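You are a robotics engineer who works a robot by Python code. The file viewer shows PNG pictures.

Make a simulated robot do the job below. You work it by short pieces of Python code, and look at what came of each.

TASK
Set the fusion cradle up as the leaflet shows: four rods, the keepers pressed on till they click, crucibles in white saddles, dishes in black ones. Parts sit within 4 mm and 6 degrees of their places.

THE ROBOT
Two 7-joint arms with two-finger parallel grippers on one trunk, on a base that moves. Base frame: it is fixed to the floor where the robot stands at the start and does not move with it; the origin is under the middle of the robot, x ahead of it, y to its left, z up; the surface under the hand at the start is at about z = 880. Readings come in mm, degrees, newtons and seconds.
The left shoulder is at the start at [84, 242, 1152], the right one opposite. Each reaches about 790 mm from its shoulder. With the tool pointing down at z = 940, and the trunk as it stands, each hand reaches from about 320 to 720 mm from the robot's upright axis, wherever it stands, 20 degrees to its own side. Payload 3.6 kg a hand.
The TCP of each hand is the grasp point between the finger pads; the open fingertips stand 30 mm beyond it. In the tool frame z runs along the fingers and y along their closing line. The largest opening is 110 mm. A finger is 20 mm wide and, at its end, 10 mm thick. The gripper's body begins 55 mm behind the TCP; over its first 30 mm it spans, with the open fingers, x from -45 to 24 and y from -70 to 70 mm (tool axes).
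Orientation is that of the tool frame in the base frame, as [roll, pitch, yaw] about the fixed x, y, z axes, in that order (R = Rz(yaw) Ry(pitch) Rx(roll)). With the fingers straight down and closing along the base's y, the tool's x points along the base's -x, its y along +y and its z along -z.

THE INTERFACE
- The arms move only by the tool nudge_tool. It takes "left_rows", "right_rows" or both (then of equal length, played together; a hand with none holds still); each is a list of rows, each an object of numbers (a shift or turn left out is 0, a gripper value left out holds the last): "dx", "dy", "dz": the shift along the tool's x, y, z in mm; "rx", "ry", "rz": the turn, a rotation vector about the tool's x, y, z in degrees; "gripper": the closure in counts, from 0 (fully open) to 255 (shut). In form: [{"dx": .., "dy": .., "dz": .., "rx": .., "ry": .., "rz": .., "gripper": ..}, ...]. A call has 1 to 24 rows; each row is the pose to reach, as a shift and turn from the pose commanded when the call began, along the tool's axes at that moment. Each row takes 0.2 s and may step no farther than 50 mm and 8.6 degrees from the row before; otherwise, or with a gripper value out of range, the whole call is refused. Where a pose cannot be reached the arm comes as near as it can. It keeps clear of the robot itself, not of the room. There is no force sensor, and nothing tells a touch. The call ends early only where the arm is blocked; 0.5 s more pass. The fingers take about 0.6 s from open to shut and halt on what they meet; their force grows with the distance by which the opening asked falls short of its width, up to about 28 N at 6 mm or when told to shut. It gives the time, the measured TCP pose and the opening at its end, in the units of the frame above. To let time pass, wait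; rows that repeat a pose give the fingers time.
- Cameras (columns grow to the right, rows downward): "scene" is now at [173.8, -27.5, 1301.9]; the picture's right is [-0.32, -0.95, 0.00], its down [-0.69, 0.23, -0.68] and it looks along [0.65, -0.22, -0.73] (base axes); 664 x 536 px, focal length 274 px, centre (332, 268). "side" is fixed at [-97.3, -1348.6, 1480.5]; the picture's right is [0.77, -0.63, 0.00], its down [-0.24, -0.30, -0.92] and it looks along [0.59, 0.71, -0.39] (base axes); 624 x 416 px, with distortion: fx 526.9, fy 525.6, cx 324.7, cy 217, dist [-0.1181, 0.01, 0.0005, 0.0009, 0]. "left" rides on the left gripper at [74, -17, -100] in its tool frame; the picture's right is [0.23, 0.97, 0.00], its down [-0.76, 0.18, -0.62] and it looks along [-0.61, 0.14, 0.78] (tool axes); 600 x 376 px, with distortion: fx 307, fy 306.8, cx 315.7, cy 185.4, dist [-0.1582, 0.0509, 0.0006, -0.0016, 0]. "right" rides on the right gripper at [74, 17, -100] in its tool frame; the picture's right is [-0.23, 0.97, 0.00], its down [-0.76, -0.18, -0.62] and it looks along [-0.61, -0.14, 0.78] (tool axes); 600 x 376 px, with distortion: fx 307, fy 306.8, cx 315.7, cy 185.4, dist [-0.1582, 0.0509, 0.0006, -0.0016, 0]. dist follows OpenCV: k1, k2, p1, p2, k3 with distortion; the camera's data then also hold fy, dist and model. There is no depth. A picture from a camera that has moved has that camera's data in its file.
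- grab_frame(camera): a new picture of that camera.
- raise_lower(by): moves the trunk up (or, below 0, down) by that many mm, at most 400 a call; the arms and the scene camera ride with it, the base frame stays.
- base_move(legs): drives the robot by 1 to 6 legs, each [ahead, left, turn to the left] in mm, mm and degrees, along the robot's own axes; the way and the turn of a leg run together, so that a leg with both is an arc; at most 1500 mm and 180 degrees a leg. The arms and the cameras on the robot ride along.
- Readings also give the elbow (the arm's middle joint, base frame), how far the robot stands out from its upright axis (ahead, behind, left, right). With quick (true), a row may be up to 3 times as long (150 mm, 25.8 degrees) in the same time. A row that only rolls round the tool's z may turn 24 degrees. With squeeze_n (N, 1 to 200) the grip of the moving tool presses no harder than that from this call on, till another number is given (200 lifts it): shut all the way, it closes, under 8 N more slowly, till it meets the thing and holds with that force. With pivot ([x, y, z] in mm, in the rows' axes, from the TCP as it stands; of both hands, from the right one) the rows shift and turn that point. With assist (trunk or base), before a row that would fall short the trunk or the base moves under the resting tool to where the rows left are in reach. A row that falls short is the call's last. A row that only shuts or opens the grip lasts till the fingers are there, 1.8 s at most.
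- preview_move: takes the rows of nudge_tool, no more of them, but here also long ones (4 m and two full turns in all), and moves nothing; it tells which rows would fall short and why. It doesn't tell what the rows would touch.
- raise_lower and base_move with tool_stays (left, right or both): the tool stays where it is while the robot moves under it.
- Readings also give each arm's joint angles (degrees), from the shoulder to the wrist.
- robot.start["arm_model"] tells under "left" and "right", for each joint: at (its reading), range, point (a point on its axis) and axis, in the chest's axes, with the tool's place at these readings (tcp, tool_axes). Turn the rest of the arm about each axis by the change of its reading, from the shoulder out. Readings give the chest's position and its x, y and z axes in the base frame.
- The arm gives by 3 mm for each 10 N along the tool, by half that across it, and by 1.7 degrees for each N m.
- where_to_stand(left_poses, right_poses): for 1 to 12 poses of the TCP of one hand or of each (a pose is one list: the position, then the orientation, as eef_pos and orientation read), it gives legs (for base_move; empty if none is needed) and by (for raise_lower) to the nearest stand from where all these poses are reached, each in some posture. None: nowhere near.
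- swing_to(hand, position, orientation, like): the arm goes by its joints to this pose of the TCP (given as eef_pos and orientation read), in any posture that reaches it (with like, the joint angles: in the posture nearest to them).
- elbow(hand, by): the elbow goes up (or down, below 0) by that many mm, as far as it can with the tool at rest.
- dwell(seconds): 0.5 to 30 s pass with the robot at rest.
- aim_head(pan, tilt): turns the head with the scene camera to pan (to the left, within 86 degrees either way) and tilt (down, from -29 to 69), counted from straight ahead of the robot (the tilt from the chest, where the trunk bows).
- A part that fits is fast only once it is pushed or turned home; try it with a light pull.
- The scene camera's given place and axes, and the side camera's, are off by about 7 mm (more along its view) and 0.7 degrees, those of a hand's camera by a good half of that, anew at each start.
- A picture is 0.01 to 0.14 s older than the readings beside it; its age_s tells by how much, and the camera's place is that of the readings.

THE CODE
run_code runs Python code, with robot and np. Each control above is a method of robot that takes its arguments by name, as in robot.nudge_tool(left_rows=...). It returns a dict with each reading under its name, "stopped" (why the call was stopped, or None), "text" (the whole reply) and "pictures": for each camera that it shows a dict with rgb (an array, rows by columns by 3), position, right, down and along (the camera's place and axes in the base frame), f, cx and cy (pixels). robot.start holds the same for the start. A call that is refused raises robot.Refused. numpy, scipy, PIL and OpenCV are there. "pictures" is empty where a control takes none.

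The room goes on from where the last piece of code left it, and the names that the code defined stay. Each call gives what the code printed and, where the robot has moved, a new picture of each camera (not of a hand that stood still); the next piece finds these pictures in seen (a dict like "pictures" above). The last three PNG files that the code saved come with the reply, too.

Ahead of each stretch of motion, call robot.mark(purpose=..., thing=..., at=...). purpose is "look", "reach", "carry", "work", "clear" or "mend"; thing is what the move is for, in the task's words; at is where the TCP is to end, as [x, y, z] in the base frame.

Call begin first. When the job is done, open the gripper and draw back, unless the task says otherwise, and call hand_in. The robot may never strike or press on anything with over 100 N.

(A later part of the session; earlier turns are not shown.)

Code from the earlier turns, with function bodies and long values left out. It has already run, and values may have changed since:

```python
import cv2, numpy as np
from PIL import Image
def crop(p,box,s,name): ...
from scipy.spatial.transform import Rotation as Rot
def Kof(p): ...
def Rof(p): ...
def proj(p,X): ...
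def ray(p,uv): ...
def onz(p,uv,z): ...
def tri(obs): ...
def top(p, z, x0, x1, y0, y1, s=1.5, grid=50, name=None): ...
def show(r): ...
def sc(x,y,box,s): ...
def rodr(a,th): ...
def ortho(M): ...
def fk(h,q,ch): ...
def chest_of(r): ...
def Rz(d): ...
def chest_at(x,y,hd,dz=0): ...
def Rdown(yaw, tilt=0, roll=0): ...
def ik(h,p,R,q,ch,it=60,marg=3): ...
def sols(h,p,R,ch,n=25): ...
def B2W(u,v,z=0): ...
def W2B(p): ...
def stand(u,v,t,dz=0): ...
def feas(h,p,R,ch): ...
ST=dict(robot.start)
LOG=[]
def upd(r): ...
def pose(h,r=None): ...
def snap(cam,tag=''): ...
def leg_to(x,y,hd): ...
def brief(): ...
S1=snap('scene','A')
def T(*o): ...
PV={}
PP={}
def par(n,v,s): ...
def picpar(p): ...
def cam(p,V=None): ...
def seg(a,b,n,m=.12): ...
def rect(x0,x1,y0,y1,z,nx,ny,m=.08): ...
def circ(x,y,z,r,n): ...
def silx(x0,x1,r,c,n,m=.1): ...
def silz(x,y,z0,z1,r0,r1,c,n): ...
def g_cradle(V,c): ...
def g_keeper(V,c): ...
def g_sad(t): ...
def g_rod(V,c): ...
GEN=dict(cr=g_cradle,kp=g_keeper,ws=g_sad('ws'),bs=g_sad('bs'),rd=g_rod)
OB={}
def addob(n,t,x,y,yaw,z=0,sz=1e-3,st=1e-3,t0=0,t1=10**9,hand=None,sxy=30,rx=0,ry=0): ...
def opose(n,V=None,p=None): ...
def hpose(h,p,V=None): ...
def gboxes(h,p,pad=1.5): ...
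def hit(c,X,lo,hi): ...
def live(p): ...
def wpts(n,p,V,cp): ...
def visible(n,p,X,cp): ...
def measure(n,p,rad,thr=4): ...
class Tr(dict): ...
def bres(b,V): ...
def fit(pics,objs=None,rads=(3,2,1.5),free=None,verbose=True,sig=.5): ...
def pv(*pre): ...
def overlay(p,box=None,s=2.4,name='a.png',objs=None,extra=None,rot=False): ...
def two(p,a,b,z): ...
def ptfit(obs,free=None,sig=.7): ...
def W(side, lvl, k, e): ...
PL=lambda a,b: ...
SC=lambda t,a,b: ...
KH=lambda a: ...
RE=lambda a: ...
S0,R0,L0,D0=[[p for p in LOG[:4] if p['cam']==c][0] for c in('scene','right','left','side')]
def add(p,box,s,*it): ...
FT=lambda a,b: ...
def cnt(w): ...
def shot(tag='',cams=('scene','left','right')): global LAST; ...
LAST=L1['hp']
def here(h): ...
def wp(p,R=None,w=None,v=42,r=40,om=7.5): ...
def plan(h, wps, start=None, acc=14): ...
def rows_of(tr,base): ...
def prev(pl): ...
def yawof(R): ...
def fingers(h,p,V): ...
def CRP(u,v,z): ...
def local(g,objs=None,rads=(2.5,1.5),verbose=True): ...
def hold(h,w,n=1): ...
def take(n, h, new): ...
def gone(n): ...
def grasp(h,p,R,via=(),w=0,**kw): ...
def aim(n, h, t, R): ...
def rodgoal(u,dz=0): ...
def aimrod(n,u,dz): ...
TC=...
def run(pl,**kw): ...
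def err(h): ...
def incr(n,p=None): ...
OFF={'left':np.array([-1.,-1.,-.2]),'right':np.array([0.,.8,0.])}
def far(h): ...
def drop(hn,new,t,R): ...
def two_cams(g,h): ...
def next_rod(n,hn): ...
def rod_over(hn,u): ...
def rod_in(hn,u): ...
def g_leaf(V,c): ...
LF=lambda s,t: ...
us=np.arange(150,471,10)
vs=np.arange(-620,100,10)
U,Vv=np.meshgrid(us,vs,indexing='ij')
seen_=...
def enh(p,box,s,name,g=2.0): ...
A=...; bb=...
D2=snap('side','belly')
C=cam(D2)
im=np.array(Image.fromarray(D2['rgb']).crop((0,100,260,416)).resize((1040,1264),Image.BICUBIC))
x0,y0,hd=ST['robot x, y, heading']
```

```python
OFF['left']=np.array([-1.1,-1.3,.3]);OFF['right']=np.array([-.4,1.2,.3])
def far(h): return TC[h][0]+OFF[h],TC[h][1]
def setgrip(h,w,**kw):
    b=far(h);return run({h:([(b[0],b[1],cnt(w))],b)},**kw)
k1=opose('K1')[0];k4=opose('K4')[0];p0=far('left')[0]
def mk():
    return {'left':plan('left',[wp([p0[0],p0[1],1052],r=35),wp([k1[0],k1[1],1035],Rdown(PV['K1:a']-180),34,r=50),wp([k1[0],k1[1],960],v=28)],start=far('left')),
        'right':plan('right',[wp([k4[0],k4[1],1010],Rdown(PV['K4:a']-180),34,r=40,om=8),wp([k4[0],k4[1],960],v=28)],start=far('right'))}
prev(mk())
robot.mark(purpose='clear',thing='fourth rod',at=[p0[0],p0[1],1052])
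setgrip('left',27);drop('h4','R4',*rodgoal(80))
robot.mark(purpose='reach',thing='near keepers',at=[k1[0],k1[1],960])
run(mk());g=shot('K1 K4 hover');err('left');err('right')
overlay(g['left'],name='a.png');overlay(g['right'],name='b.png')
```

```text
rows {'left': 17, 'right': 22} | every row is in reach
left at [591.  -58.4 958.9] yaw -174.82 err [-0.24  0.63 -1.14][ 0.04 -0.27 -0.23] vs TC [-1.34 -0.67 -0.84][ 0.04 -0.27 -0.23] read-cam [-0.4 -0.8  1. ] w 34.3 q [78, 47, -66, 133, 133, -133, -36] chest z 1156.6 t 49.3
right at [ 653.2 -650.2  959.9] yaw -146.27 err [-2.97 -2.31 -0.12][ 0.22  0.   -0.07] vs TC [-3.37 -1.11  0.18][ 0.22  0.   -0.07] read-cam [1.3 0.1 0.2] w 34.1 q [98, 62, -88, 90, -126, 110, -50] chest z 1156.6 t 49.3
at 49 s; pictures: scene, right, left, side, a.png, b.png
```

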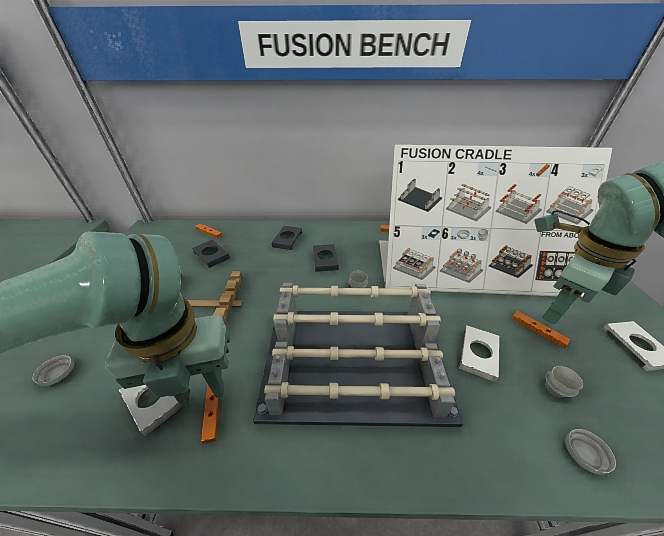

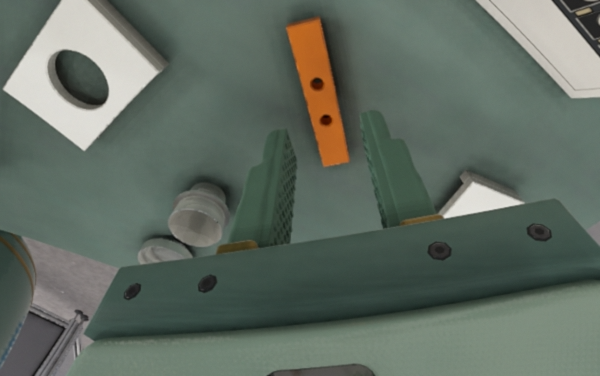

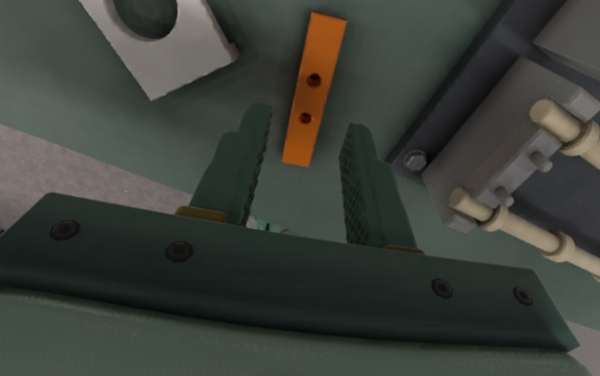

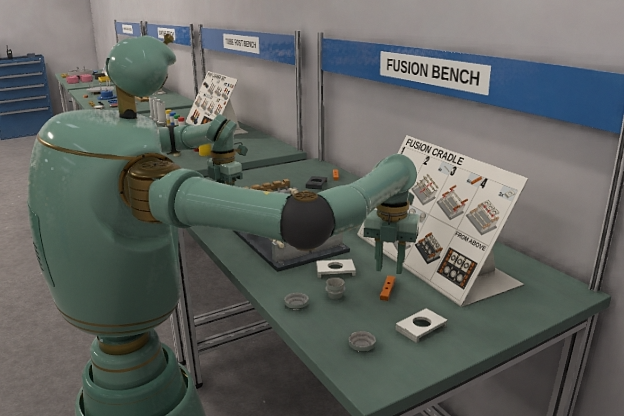

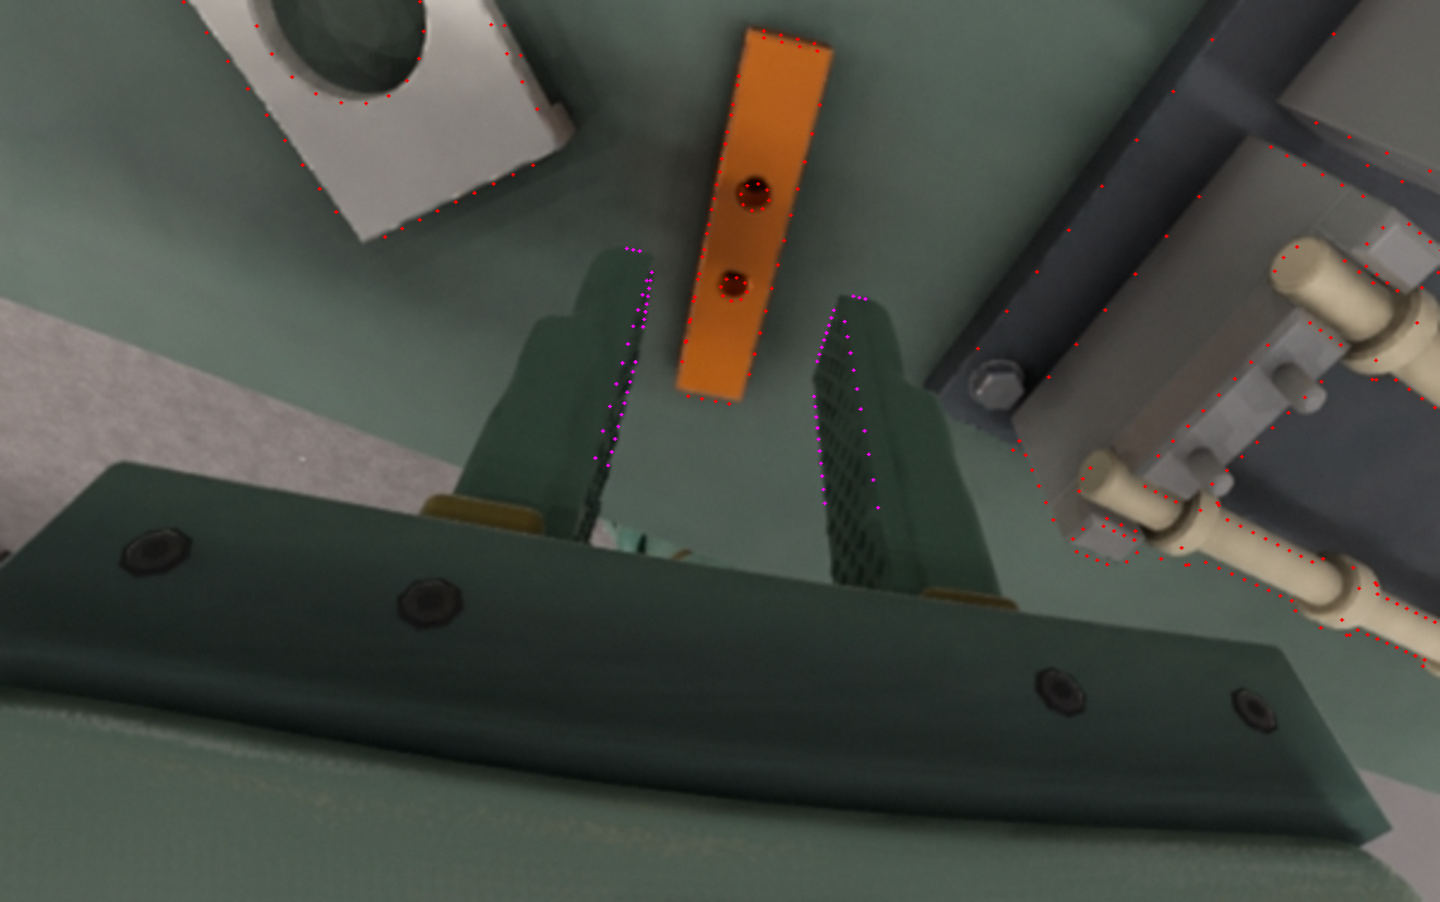

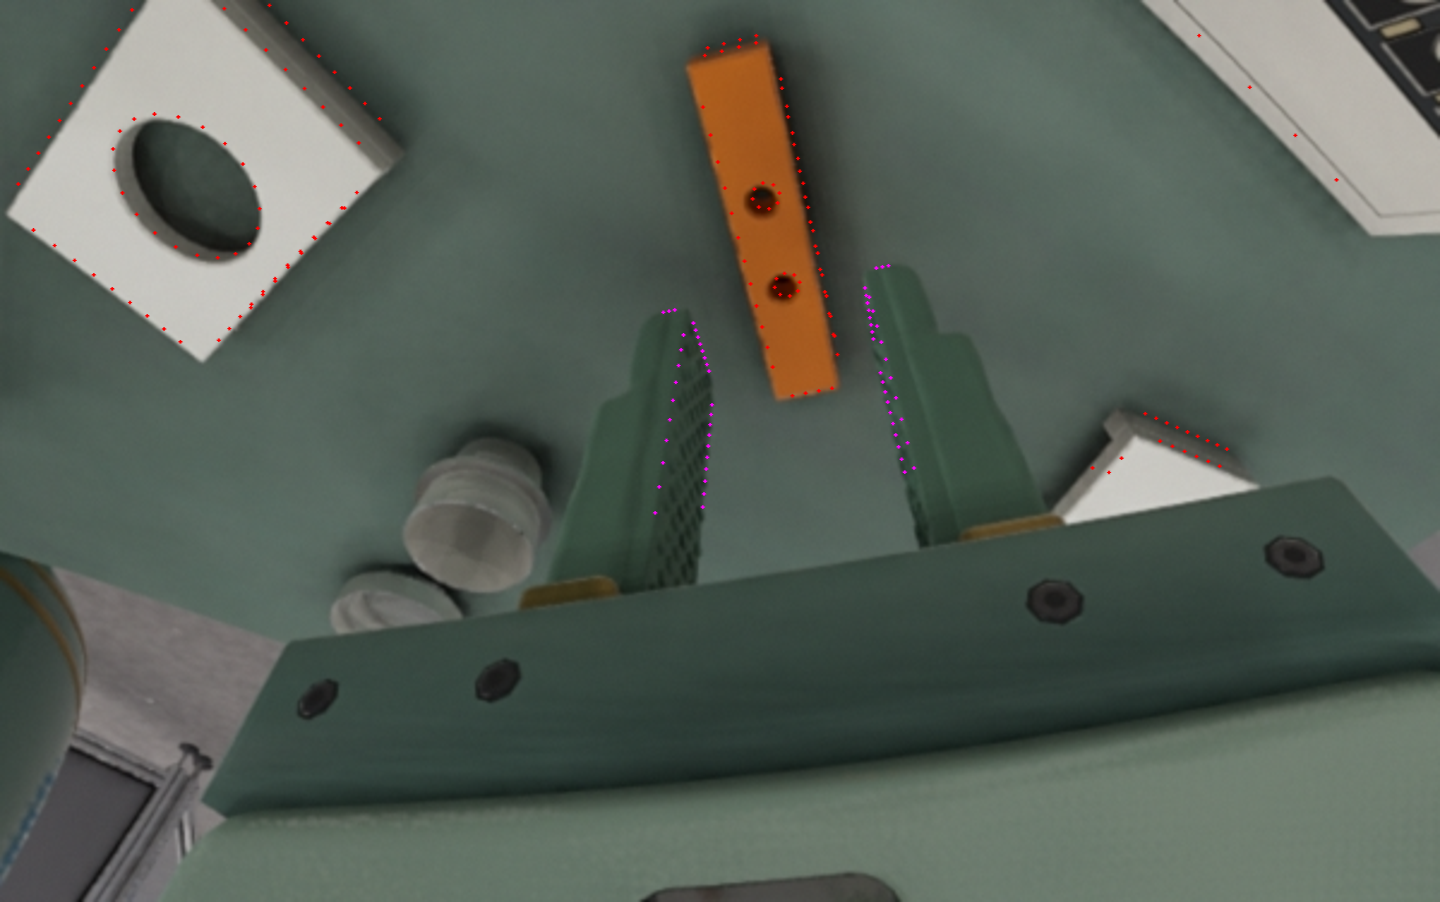

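```python
class SK(set):
    def __contains__(s,k): return k[0]=='leaf' or set.__contains__(s,k)
SKIP=SK()
fit([g['left'],g['right']],rads=(4,2.5),free=lambda k:k.startswith('p%d.'%g['left']['id']) or k.startswith('p%d.'%g['right']['id']),verbose=False)
use=[LOG[i] for i in(0,1,2,4,5,6,8,9,10,15,27,39,48)]+list(g.values())
fit(use,rads=(2.5,1.5,1.5),free=lambda k:not k.startswith('leaf'))
pv('scene.','left.','right.','eleft.','eright.','fg.','zt','cr:','K1:','K4:','K3:',*['p%d.'%p['id'] for p in use[-6:]])
for n in('R1','R2','R3','R4'): incr(n)
err('left');err('right')
overlay(g['left'],(440,100,600,250),9,name='a.png');overlay(g['right'],name='b.png')
```

```text
0 scene cr:356/0.23 rod1:93/0.21 rod2:90/0.12 rod3:93/0.18 rod4:87/0.16 K1:64/0.10 W1:79/0.11 K4:64/0.16 W2:79/0.17 W3:79/0.10 B1:76/0.12 B2:77/0.22 B3:53/0.17 K2:60/0.15 K3:36/0.27
1 right cr:143/0.21 K1:59/0.12 K4:51/0.18 W2:3/0.14 W3:78/0.18 Fright:59/0.18
2 left cr:133/0.20 rod1:73/0.15 rod2:75/0.18 rod3:35/0.21 K1:59/0.09 W1:70/0.20 Fleft:58/0.27
4 scene cr:368/0.17 rod1:100/0.19 rod2:105/0.24 rod3:104/0.15 rod4:106/0.19 K1:53/0.18 W1:79/0.12 K4:61/0.10 W2:79/0.11 W3:60/0.10 B1:74/0.11 B2:79/0.12 B3:78/0.13 K2:64/0.13 K3:14/0.11
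5 left cr:64/0.26 rod1:104/0.15 rod2:105/0.12 rod3:106/0.13 rod4:76/0.13 B1:49/0.15 B2:43/0.21 B3:51/0.18 K2:13/0.23 Fleft:51/0.21
6 right cr:220/0.23 rod2:7/0.05 rod3:13/0.18 rod4:21/0.12 K4:27/0.15 W2:79/0.11 W3:74/0.15 B3:8/0.18 Fright:60/0.15
8 scene cr:368/0.18 rod1:100/0.20 rod2:90/0.22 rod3:73/0.08 rod4:76/0.19 K1:58/0.17 W1:79/0.10 K4:61/0.13 W2:79/0.11 W3:60/0.11 B1:76/0.12 B2:79/0.12 B3:78/0.15 K2:64/0.12 K3:14/0.28
9 left rod1:67/0.15 rod2:39/0.17 rod3:49/0.18 rod4:70/0.13 K1:64/0.11 W1:72/0.12 B1:35/0.16 B2:25/0.16 Fleft:54/0.38
10 right cr:79/0.17 K4:64/0.10 W2:77/0.17 W3:70/0.13 Fright:58/0.20
15 left rod2:27/0.10 rod3:45/0.25 rod4:37/0.20 W1:53/0.30 B2:18/0.24 h1:17/0.18 Fleft:30/0.40
27 left rod3:31/0.17 rod4:43/0.19 K1:5/0.49 W1:14/0.11 B1:15/0.19 h2:19/0.15 Fleft:32/0.38
39 left cr:3/0.56 B3:13/0.11 R1:53/0.17 R2:39/0.22 h3:17/0.22 K3:49/0.31 Fleft:27/0.28
48 left cr:9/1.00 B3:32/0.21 R1:49/0.18 R2:53/0.13 R3:42/0.20 h4:18/0.15 K3:53/0.24 Fleft:35/0.32
54 scene cr:324/0.19 K1:42/0.14 W1:27/0.13 K4:61/0.14 W2:79/0.11 W3:61/0.11 B1:42/0.11 B2:79/0.11 B3:78/0.18 K2:63/0.14 R1:96/0.20 R2:99/0.16 R3:100/0.17 K3:14/0.39 R4:98/0.19
55 left cr:66/0.31 K1:57/0.19 W1:30/0.21 R1:51/0.17 R2:12/0.15 Fleft:44/0.29
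56 right K4:60/0.19 W2:76/0.24 W3:17/0.28 Fright:44/0.34
scene. 0=0.86~0.31 1=-3.37~0.52 2=10.91~0.45 3=-0.02~0.04 4=0.31~0.04 5=0.01~0.04
left. 0=5.03~0.20 1=2.00~0.41 2=6.61~0.48 3=-0.06~0.03 4=0.40~0.03 5=0.00~0.03
right. 0=-4.97~0.25 1=1.05~0.47 2=-1.53~0.49 3=0.10~0.06 4=0.02~0.04 5=-0.07~0.04
eleft. 0=-0.43~0.38 1=0.26~0.18 2=-0.21~0.44
eright. 0=-0.01~0.39 1=-0.32~0.23 2=0.39~0.45
fg. x0=-9.09~0.44 x1=10.46~0.39 z=30.18~0.47 y=0.50~0.09 s0=0.34~0.46 s1=0.00~0.30 sy=-0.08~0.16
zt =880.33~0.60
cr: x=641.25~0.16 y=-285.97~0.16 a=-8.69~0.03
K1: x=591.41~0.18 y=-58.81~0.16 a=5.24~0.10
K4: x=655.38~0.25 y=-647.77~0.20 a=33.53~0.13
K3: x=1036.63~0.49 y=-489.80~0.38 a=-104.38~0.53
p27. 0=0.17~0.20 1=-0.05~0.18 2=-0.41~0.16 3=0.02~0.05 4=0.00~0.04 5=0.01~0.03
p39. 0=-0.17~0.21 1=0.74~0.21 2=0.35~0.19 3=0.03~0.04 4=0.02~0.04 5=0.10~0.04
p48. 0=-0.49~0.22 1=-0.28~0.20 2=-0.18~0.18 3=-0.01~0.04 4=0.05~0.04 5=-0.02~0.03
p54. 0=-0.14~0.23 1=0.07~0.24 2=0.05~0.20 3=-0.00~0.03 4=-0.01~0.03 5=0.01~0.03
p55. 0=0.12~0.24 1=0.55~0.23 2=-0.30~0.20 3=0.03~0.05 4=-0.01~0.05 5=0.04~0.03
p56. 0=0.17~0.28 1=-0.02~0.29 2=-0.50~0.27 3=-0.03~0.05 4=-0.03~0.05 5=-0.04~0.04
R1 in cradle u,v,z [-79.32  -0.54  53.63] rx,ry,yaw [ 0.000e+00 -7.000e-02  8.993e+01]
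R2 in cradle u,v,z [-20.43  -0.69  53.77] rx,ry,yaw [ 0.    0.   90.01]
R3 in cradle u,v,z [19.45 -0.34 88.86] rx,ry,yaw [-0.000e+00 -9.000e-02  9.001e+01]
R4 in cradle u,v,z [81.05 -0.22 88.4 ] rx,ry,yaw [ 0.    0.14 90.15]
left at [590.6 -58.6 959.6] yaw -174.78 err [-0.64  0.41 -0.45][ 0.04 -0.24 -0.19] vs TC [-1.74 -0.89 -0.15][ 0.04 -0.24 -0.19] read-cam [-0.  -0.6  0.3] w 34.3 q [78, 47, -66, 133, 133, -133, -36] chest z 1156.6 t 49.3
right at [ 654.1 -650.3  960.2] yaw -146.28 err [-2.1  -2.37  0.23][ 0.18 -0.05 -0.08] vs TC [-2.5  -1.17  0.53][ 0.18 -0.05 -0.08] read-cam [ 0.4  0.2 -0.1] w 34.1 q [98, 62, -88, 90, -126, 110, -50] chest z 1156.6 t 49.3
at 49 s; pictures: a.png, b.png
```

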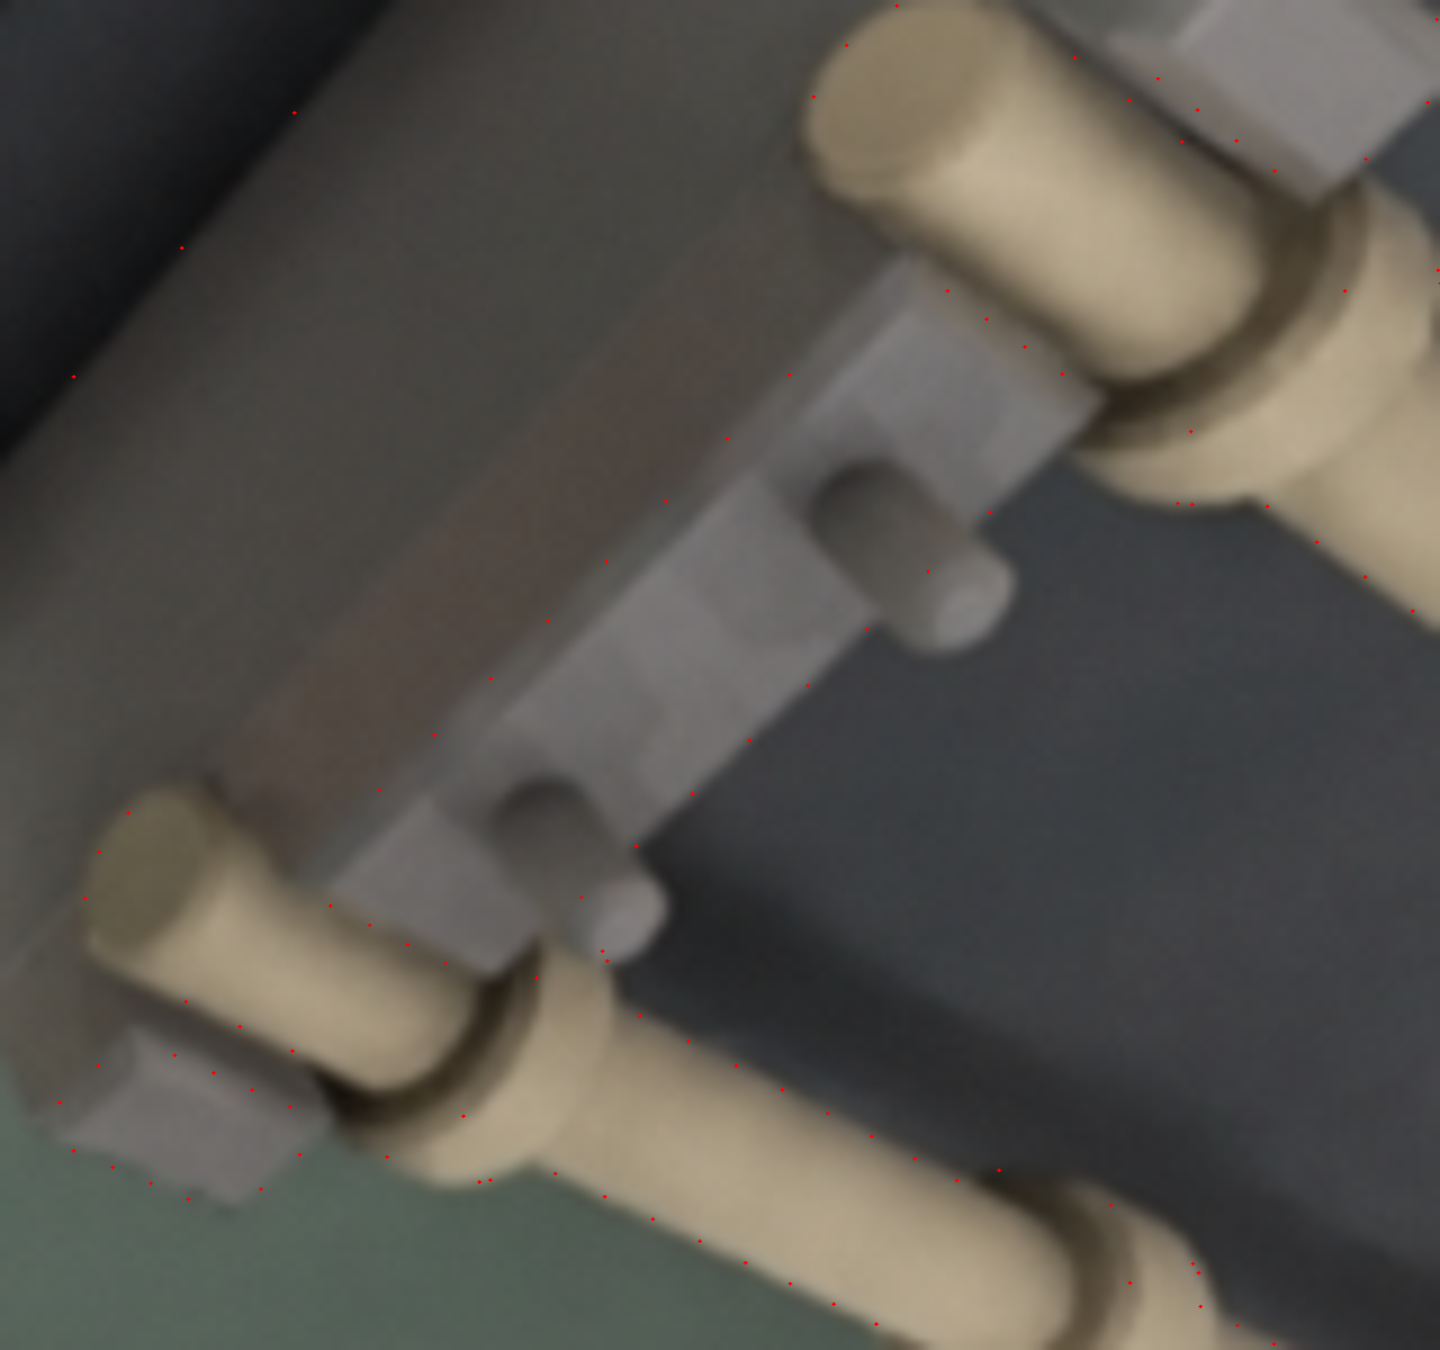

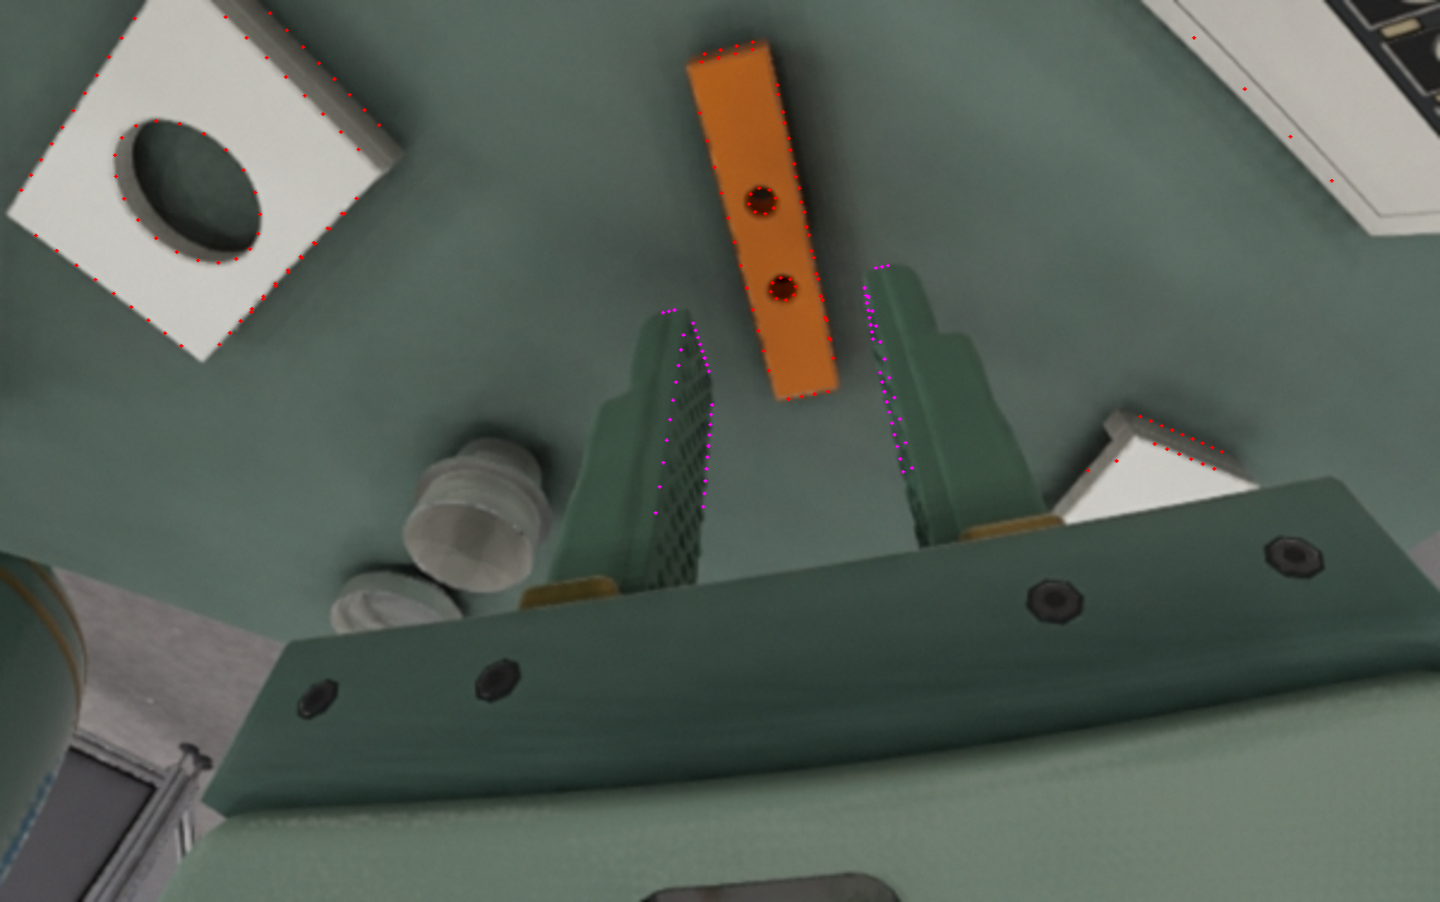

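```python
par('cr.pr',3,1);par('cr.pinh',11,3);par('cr.pin',12,1e-3)
_gc=g_cradle
def g_cradle2(V,c):
    E,B=_gc(V,c);r,ph=V['cr.pr'],V['cr.pinh'];L_=[E]
    for u,h in((-50,59),(50,94)):
        for v in(-118,118):
            for a in(-12,12):
                L_+=silz(u+a,v,h+1,h+ph-r,r,r,c,2);s=np.array([u+a,v,h+ph-r]);d=c-s;d/=np.linalg.norm(d);e1=np.cross(d,[0,0,1]);e1/=np.linalg.norm(e1);e2=np.cross(e1,d)
                t=np.radians([25,57,90,123,155])[:,None];L_.append(np.c_[s+r*(np.cos(t)*e1+np.sin(t)*e2),-np.sin(t)*e1+np.cos(t)*e2])
    return np.vstack(L_),B
GEN['cr']=g_cradle2
fit([LOG[2],LOG[6],LOG[10],g['left']],objs=['cr'],rads=(3,2,1.5),free=lambda k:k in('cr.pr','cr.pinh'));pv('cr.')
overlay(g['left'],(470,130,580,230),10,name='c.png')
for k in('cr.pr','cr.pinh'): par(k,PV[k],1e-3)
OFF['right']=np.array([-2.,-.5,.4])
def mid(h): return (.5*(here(h)[0]+far(h)[0]),here(h)[1])
pl={}
for h,n in(('left','K1'),('right','K4')):
    t=opose(n)[0]+[0,0,32];tr,b=plan(h,[wp(t,Rdown(PV[n+':a']-180),v=16)],start=mid(h));pl[h]=(tr,b)
N=max(len(t) for t,b in pl.values())
pl={h:(t+[t[-1]]*(N-len(t))+[(t[-1][0],t[-1][1],255)],b) for h,(t,b) in pl.items()}
robot.mark(purpose='reach',thing='near keepers',at=(opose('K1')[0]+[0,0,32]).tolist())
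run(pl);gone('K1');gone('K4');g=shot('K1 K4 gripped')
def take(n,h,new,centre=True):
    t,R=opose(n);tp,tR=here(h);F=tR@np.diag([-1.,1,-1]);l=F.T@(t-tp);e=Rot.from_matrix(F.T@R).as_euler('xyz',degrees=True)
    if centre: l[1]=0;e[2]=180*round(e[2]/180);e[0]=0
    addob(new,OB[n]['t'],l[0],l[1],e[2],z=l[2],sz=.7,st=1,hand=h,sxy=1.5,t0=LAST['scene']['id'],rx=e[0],ry=e[1]);PP[new+':a']=(PV[new+':a'],1.)
take('K1','left','k1');take('K4','right','k4');local(g,['k1','k4'],rads=(3,2,1.5));err('left');err('right');pv('k1:','k4:')
overlay(g['left'],(200,0,440,260),4,name='a.png');overlay(g['right'],(200,0,440,260),4,name='b.png')
```

```text
2 left cr:159/0.20
6 right cr:268/0.25
10 right cr:93/0.20
55 left cr:83/0.30
cr. pinh=12.32~0.12 pr=2.84~0.10
57 scene cr:394/0.20 W1:11/0.12 W2:79/0.11 W3:61/0.09 B1:78/0.13 B2:79/0.11 B3:79/0.15 K2:63/0.11 R1:97/0.20 R2:99/0.13 R3:100/0.15 K3:14/0.31 R4:98/0.16 k1:24/0.14 k4:41/0.15
58 left cr:31/0.55 W1:36/0.30 R1:11/0.30 k1:33/0.26 Fleft:23/0.39
59 right W2:51/0.23 k4:37/0.20 Fright:22/0.43
left at [592.2 -57.8 911.2] yaw -174.71 err [ 0.82  1.02 -1.15][-0.01 -0.1   0.04] vs TC [-0.4  -0.04 -1.07][ 0.03 -0.33 -0.15] read-cam [ 0.1  0.3 -0.2] w 17.0 q [68, 47, -65, 131, 121, -131, -41] chest z 1156.6 t 51.4
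right at [ 655.  -648.4  911.7] yaw -146.30 err [-0.37 -0.63 -0.67][-0.32  0.09  0.17] vs TC [-2.58 -1.32 -0.2 ][-0.14  0.04  0.09] read-cam [ 2.1 -0.5  0.6] w 16.9 q [92, 61, -88, 89, -126, 103, -46] chest z 1156.6 t 51.4
k1: x=0.89~0.17 y=-0.02~0.11 z=-31.34~0.30 a=180.24~0.16 rx=-0.30~0.68 ry=0.20~0.45
k4: x=-0.53~0.15 y=0.01~0.11 z=-31.00~0.27 a=179.76~0.16 rx=0.18~0.63 ry=-0.39~0.32
at 51 s; pictures: scene, right, left, side, c.png, a.png, b.png
```

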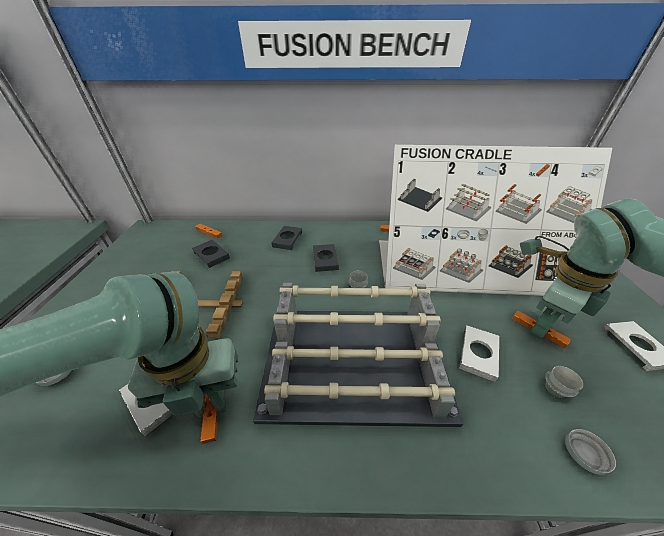

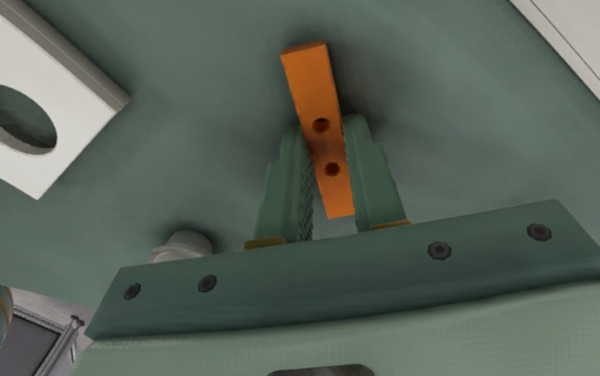

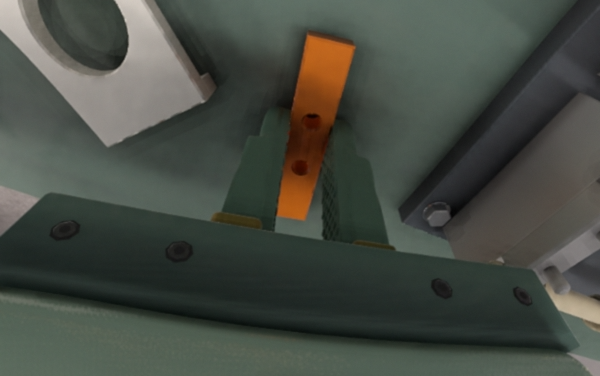

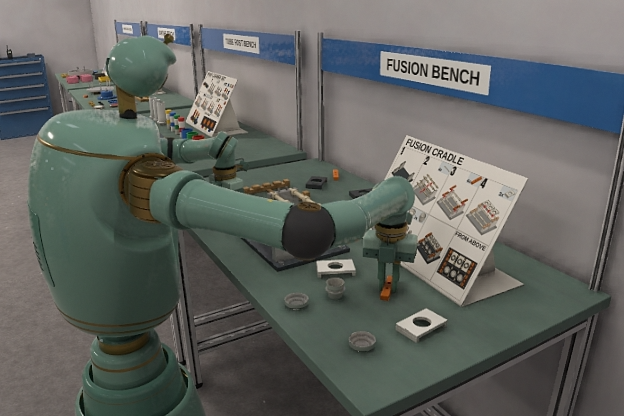

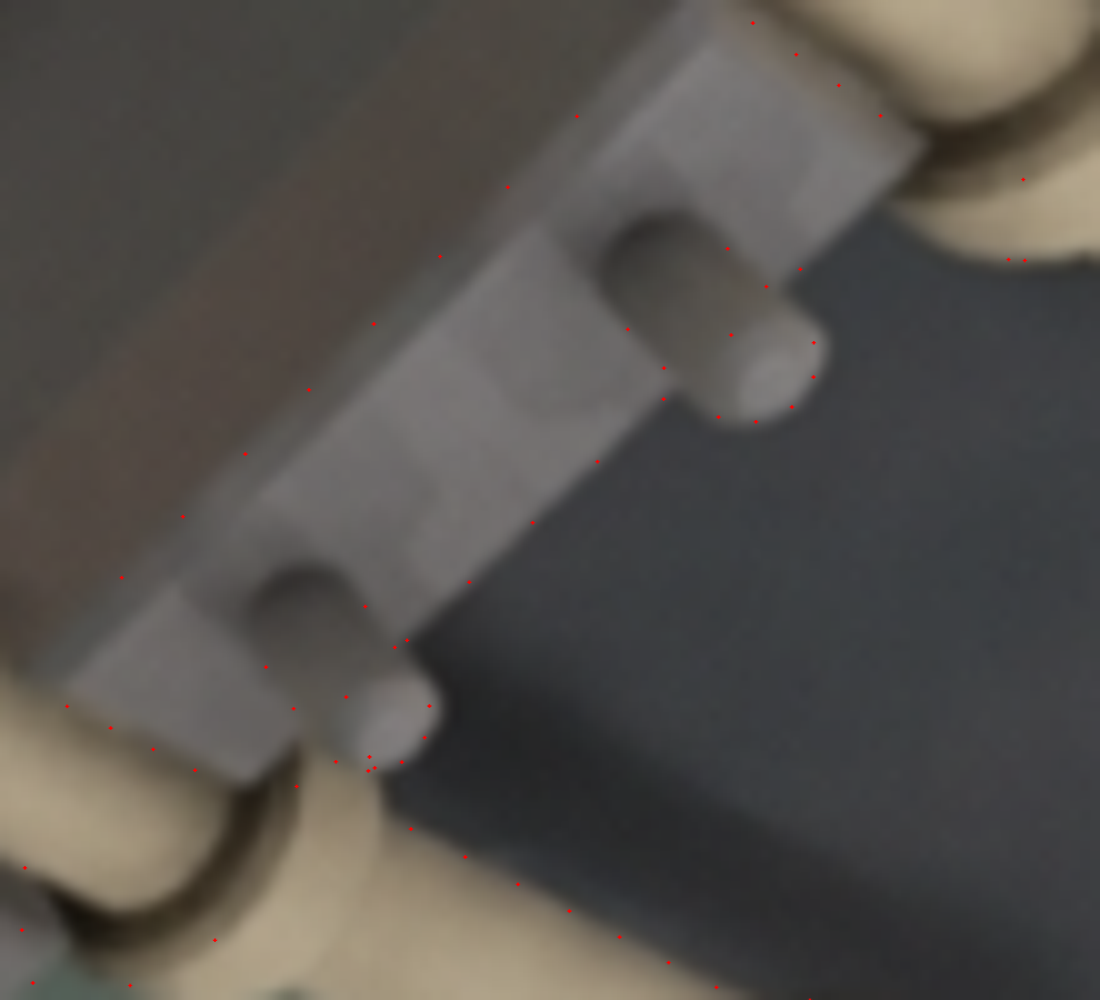

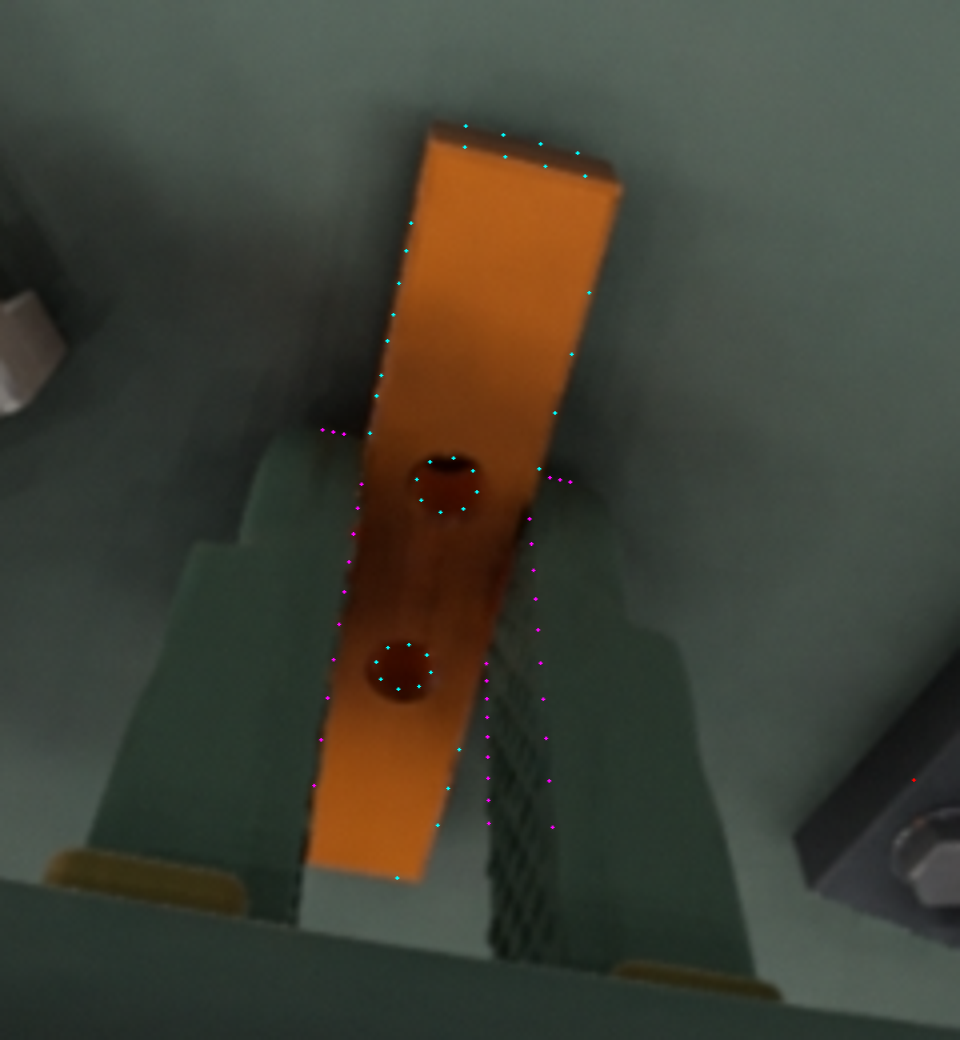

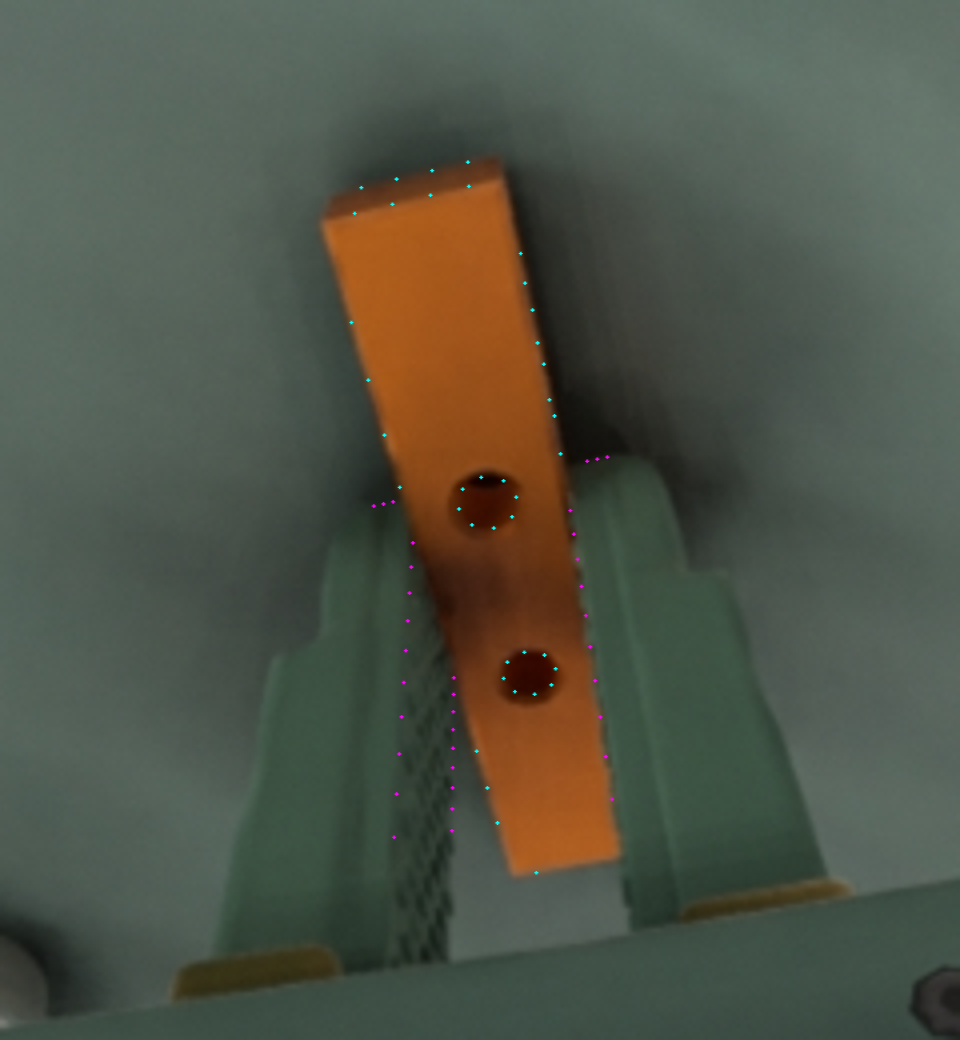

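```python
par('kp.r',3.85,1e-3);local(g,['k1','k4'],rads=(2,1.5),verbose=False);pv('k1:','k4:')
def kgoal(n,h,u,v,dz):
    oR=opose(n,PV,LAST[h])[1];R=Rz(PV['cr:a'])
    if oR[:,0]@R[:,0]<0: R=R@Rz(180)
    return CRP(u,v,(59 if u<0 else 94)+dz),R
def kaim(n,h,u,v,dz): return aim(n,h,*kgoal(n,h,u,v,dz))
pl={}
for h,n,v,zc in(('left','k1',118,1008),('right','k4',-118,1030)):
    p0=here(h)[0];p1,R1_=kaim(n,h,-50,v,19)
    pl[h]=plan(h,[wp([p0[0],p0[1],zc],r=55,v=30),wp([p1[0],p1[1],zc],R1_,r=22),wp(p1,v=18)],start=far(h))
    print([W2B(p).round().tolist() for p,_,_ in pl[h][0]])
robot.mark(purpose='carry',thing='near keepers',at=pl['left'][0][-1][0].tolist())
run(pl);g=shot('k1 k4 over pins');local(g,['k1','k4']);err('left');err('right');pv('k1:','k4:');incr('k1');incr('k4')
overlay(g['left'],(120,0,520,260),3.6,name='a.png');overlay(g['right'],(120,0,520,260),3.6,name='b.png');overlay(g['scene'],(200,280,520,440),4.6,name='c.png')
```

```text
k1: x=0.82~0.17 y=-0.02~0.11 z=-31.10~0.28 a=180.22~0.16 rx=-0.20~0.67 ry=0.07~0.42
k4: x=-0.48~0.15 y=-0.00~0.11 z=-30.91~0.28 a=179.76~0.16 rx=0.10~0.64 ry=-0.18~0.34
[[-81.0, 217.0, 923.0], [-80.0, 217.0, 948.0], [-79.0, 214.0, 977.0], [-74.0, 198.0, 1000.0], [-62.0, 163.0, 1008.0], [-52.0, 132.0, 1008.0], [-47.0, 118.0, 998.0], [-47.0, 117.0, 989.0]]
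[[68.0, -357.0, 923.0], [68.0, -357.0, 947.0], [68.0, -357.0, 976.0], [65.0, -352.0, 1005.0], [56.0, -335.0, 1024.0], [40.0, -301.0, 1030.0], [22.0, -264.0, 1030.0], [4.0, -227.0, 1030.0], [-15.0, -190.0, 1030.0], [-32.0, -154.0, 1030.0], [-45.0, -128.0, 1028.0], [-49.0, -119.0, 1015.0], [-50.0, -118.0, 998.0], [-50.0, -118.0, 989.0]]
60 scene cr:124/0.22 W1:79/0.13 W2:25/0.15 W3:58/0.10 B3:78/0.15 R1:89/0.19 R2:70/0.15 R3:62/0.19 K3:15/0.16 R4:68/0.34 k1:28/0.37 k4:27/0.19
61 left cr:34/0.37 W1:49/0.31 R1:60/0.25 R2:61/0.28 R3:24/0.32 k1:33/0.36 Fleft:29/0.47
62 right cr:50/0.31 W2:11/0.16 R1:68/0.22 R2:73/0.27 R3:37/0.23 k1:10/0.28 k4:37/0.32 Fright:29/0.44
left at [ 611.5 -161.8  987.8] yaw 171.23 err [ 1.08  0.2  -1.62][-0.14 -0.18  0.14] vs TC [-0.02 -1.1  -1.32][-0.14 -0.18  0.14] read-cam [ 1.  -0.1  0.3] w 17.0 q [87, 27, -71, 117, 137, -137, -41] chest z 1154.8 t 54.6
right at [ 575.2 -395.6  989.2] yaw 171.69 err [ 1.54 -0.65 -0.05][-0.2   0.05  0.13] vs TC [-0.46 -1.15  0.35][-0.2   0.05  0.13] read-cam [ 1.5  0.2 -2.4] w 16.9 q [92, 42, -75, 123, -135, 127, 36] chest z 1154.8 t 54.6
k1: x=0.73~0.15 y=-0.27~0.11 z=-30.60~0.26 a=180.02~0.16 rx=0.72~0.66 ry=-0.17~0.34
k4: x=-0.38~0.17 y=0.05~0.11 z=-31.56~0.27 a=179.71~0.17 rx=0.14~0.69 ry=-0.32~0.40
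k1 in cradle u,v,z [-48.77 118.55  76.88] rx,ry,yaw [ 0.81 -0.44 -0.06]
k4 in cradle u,v,z [ -48.48 -118.57   77.3 ] rx,ry,yaw [-0.16 -0.12  0.08]
at 55 s; pictures: scene, right, left, side, a.png, b.png, c.png
```

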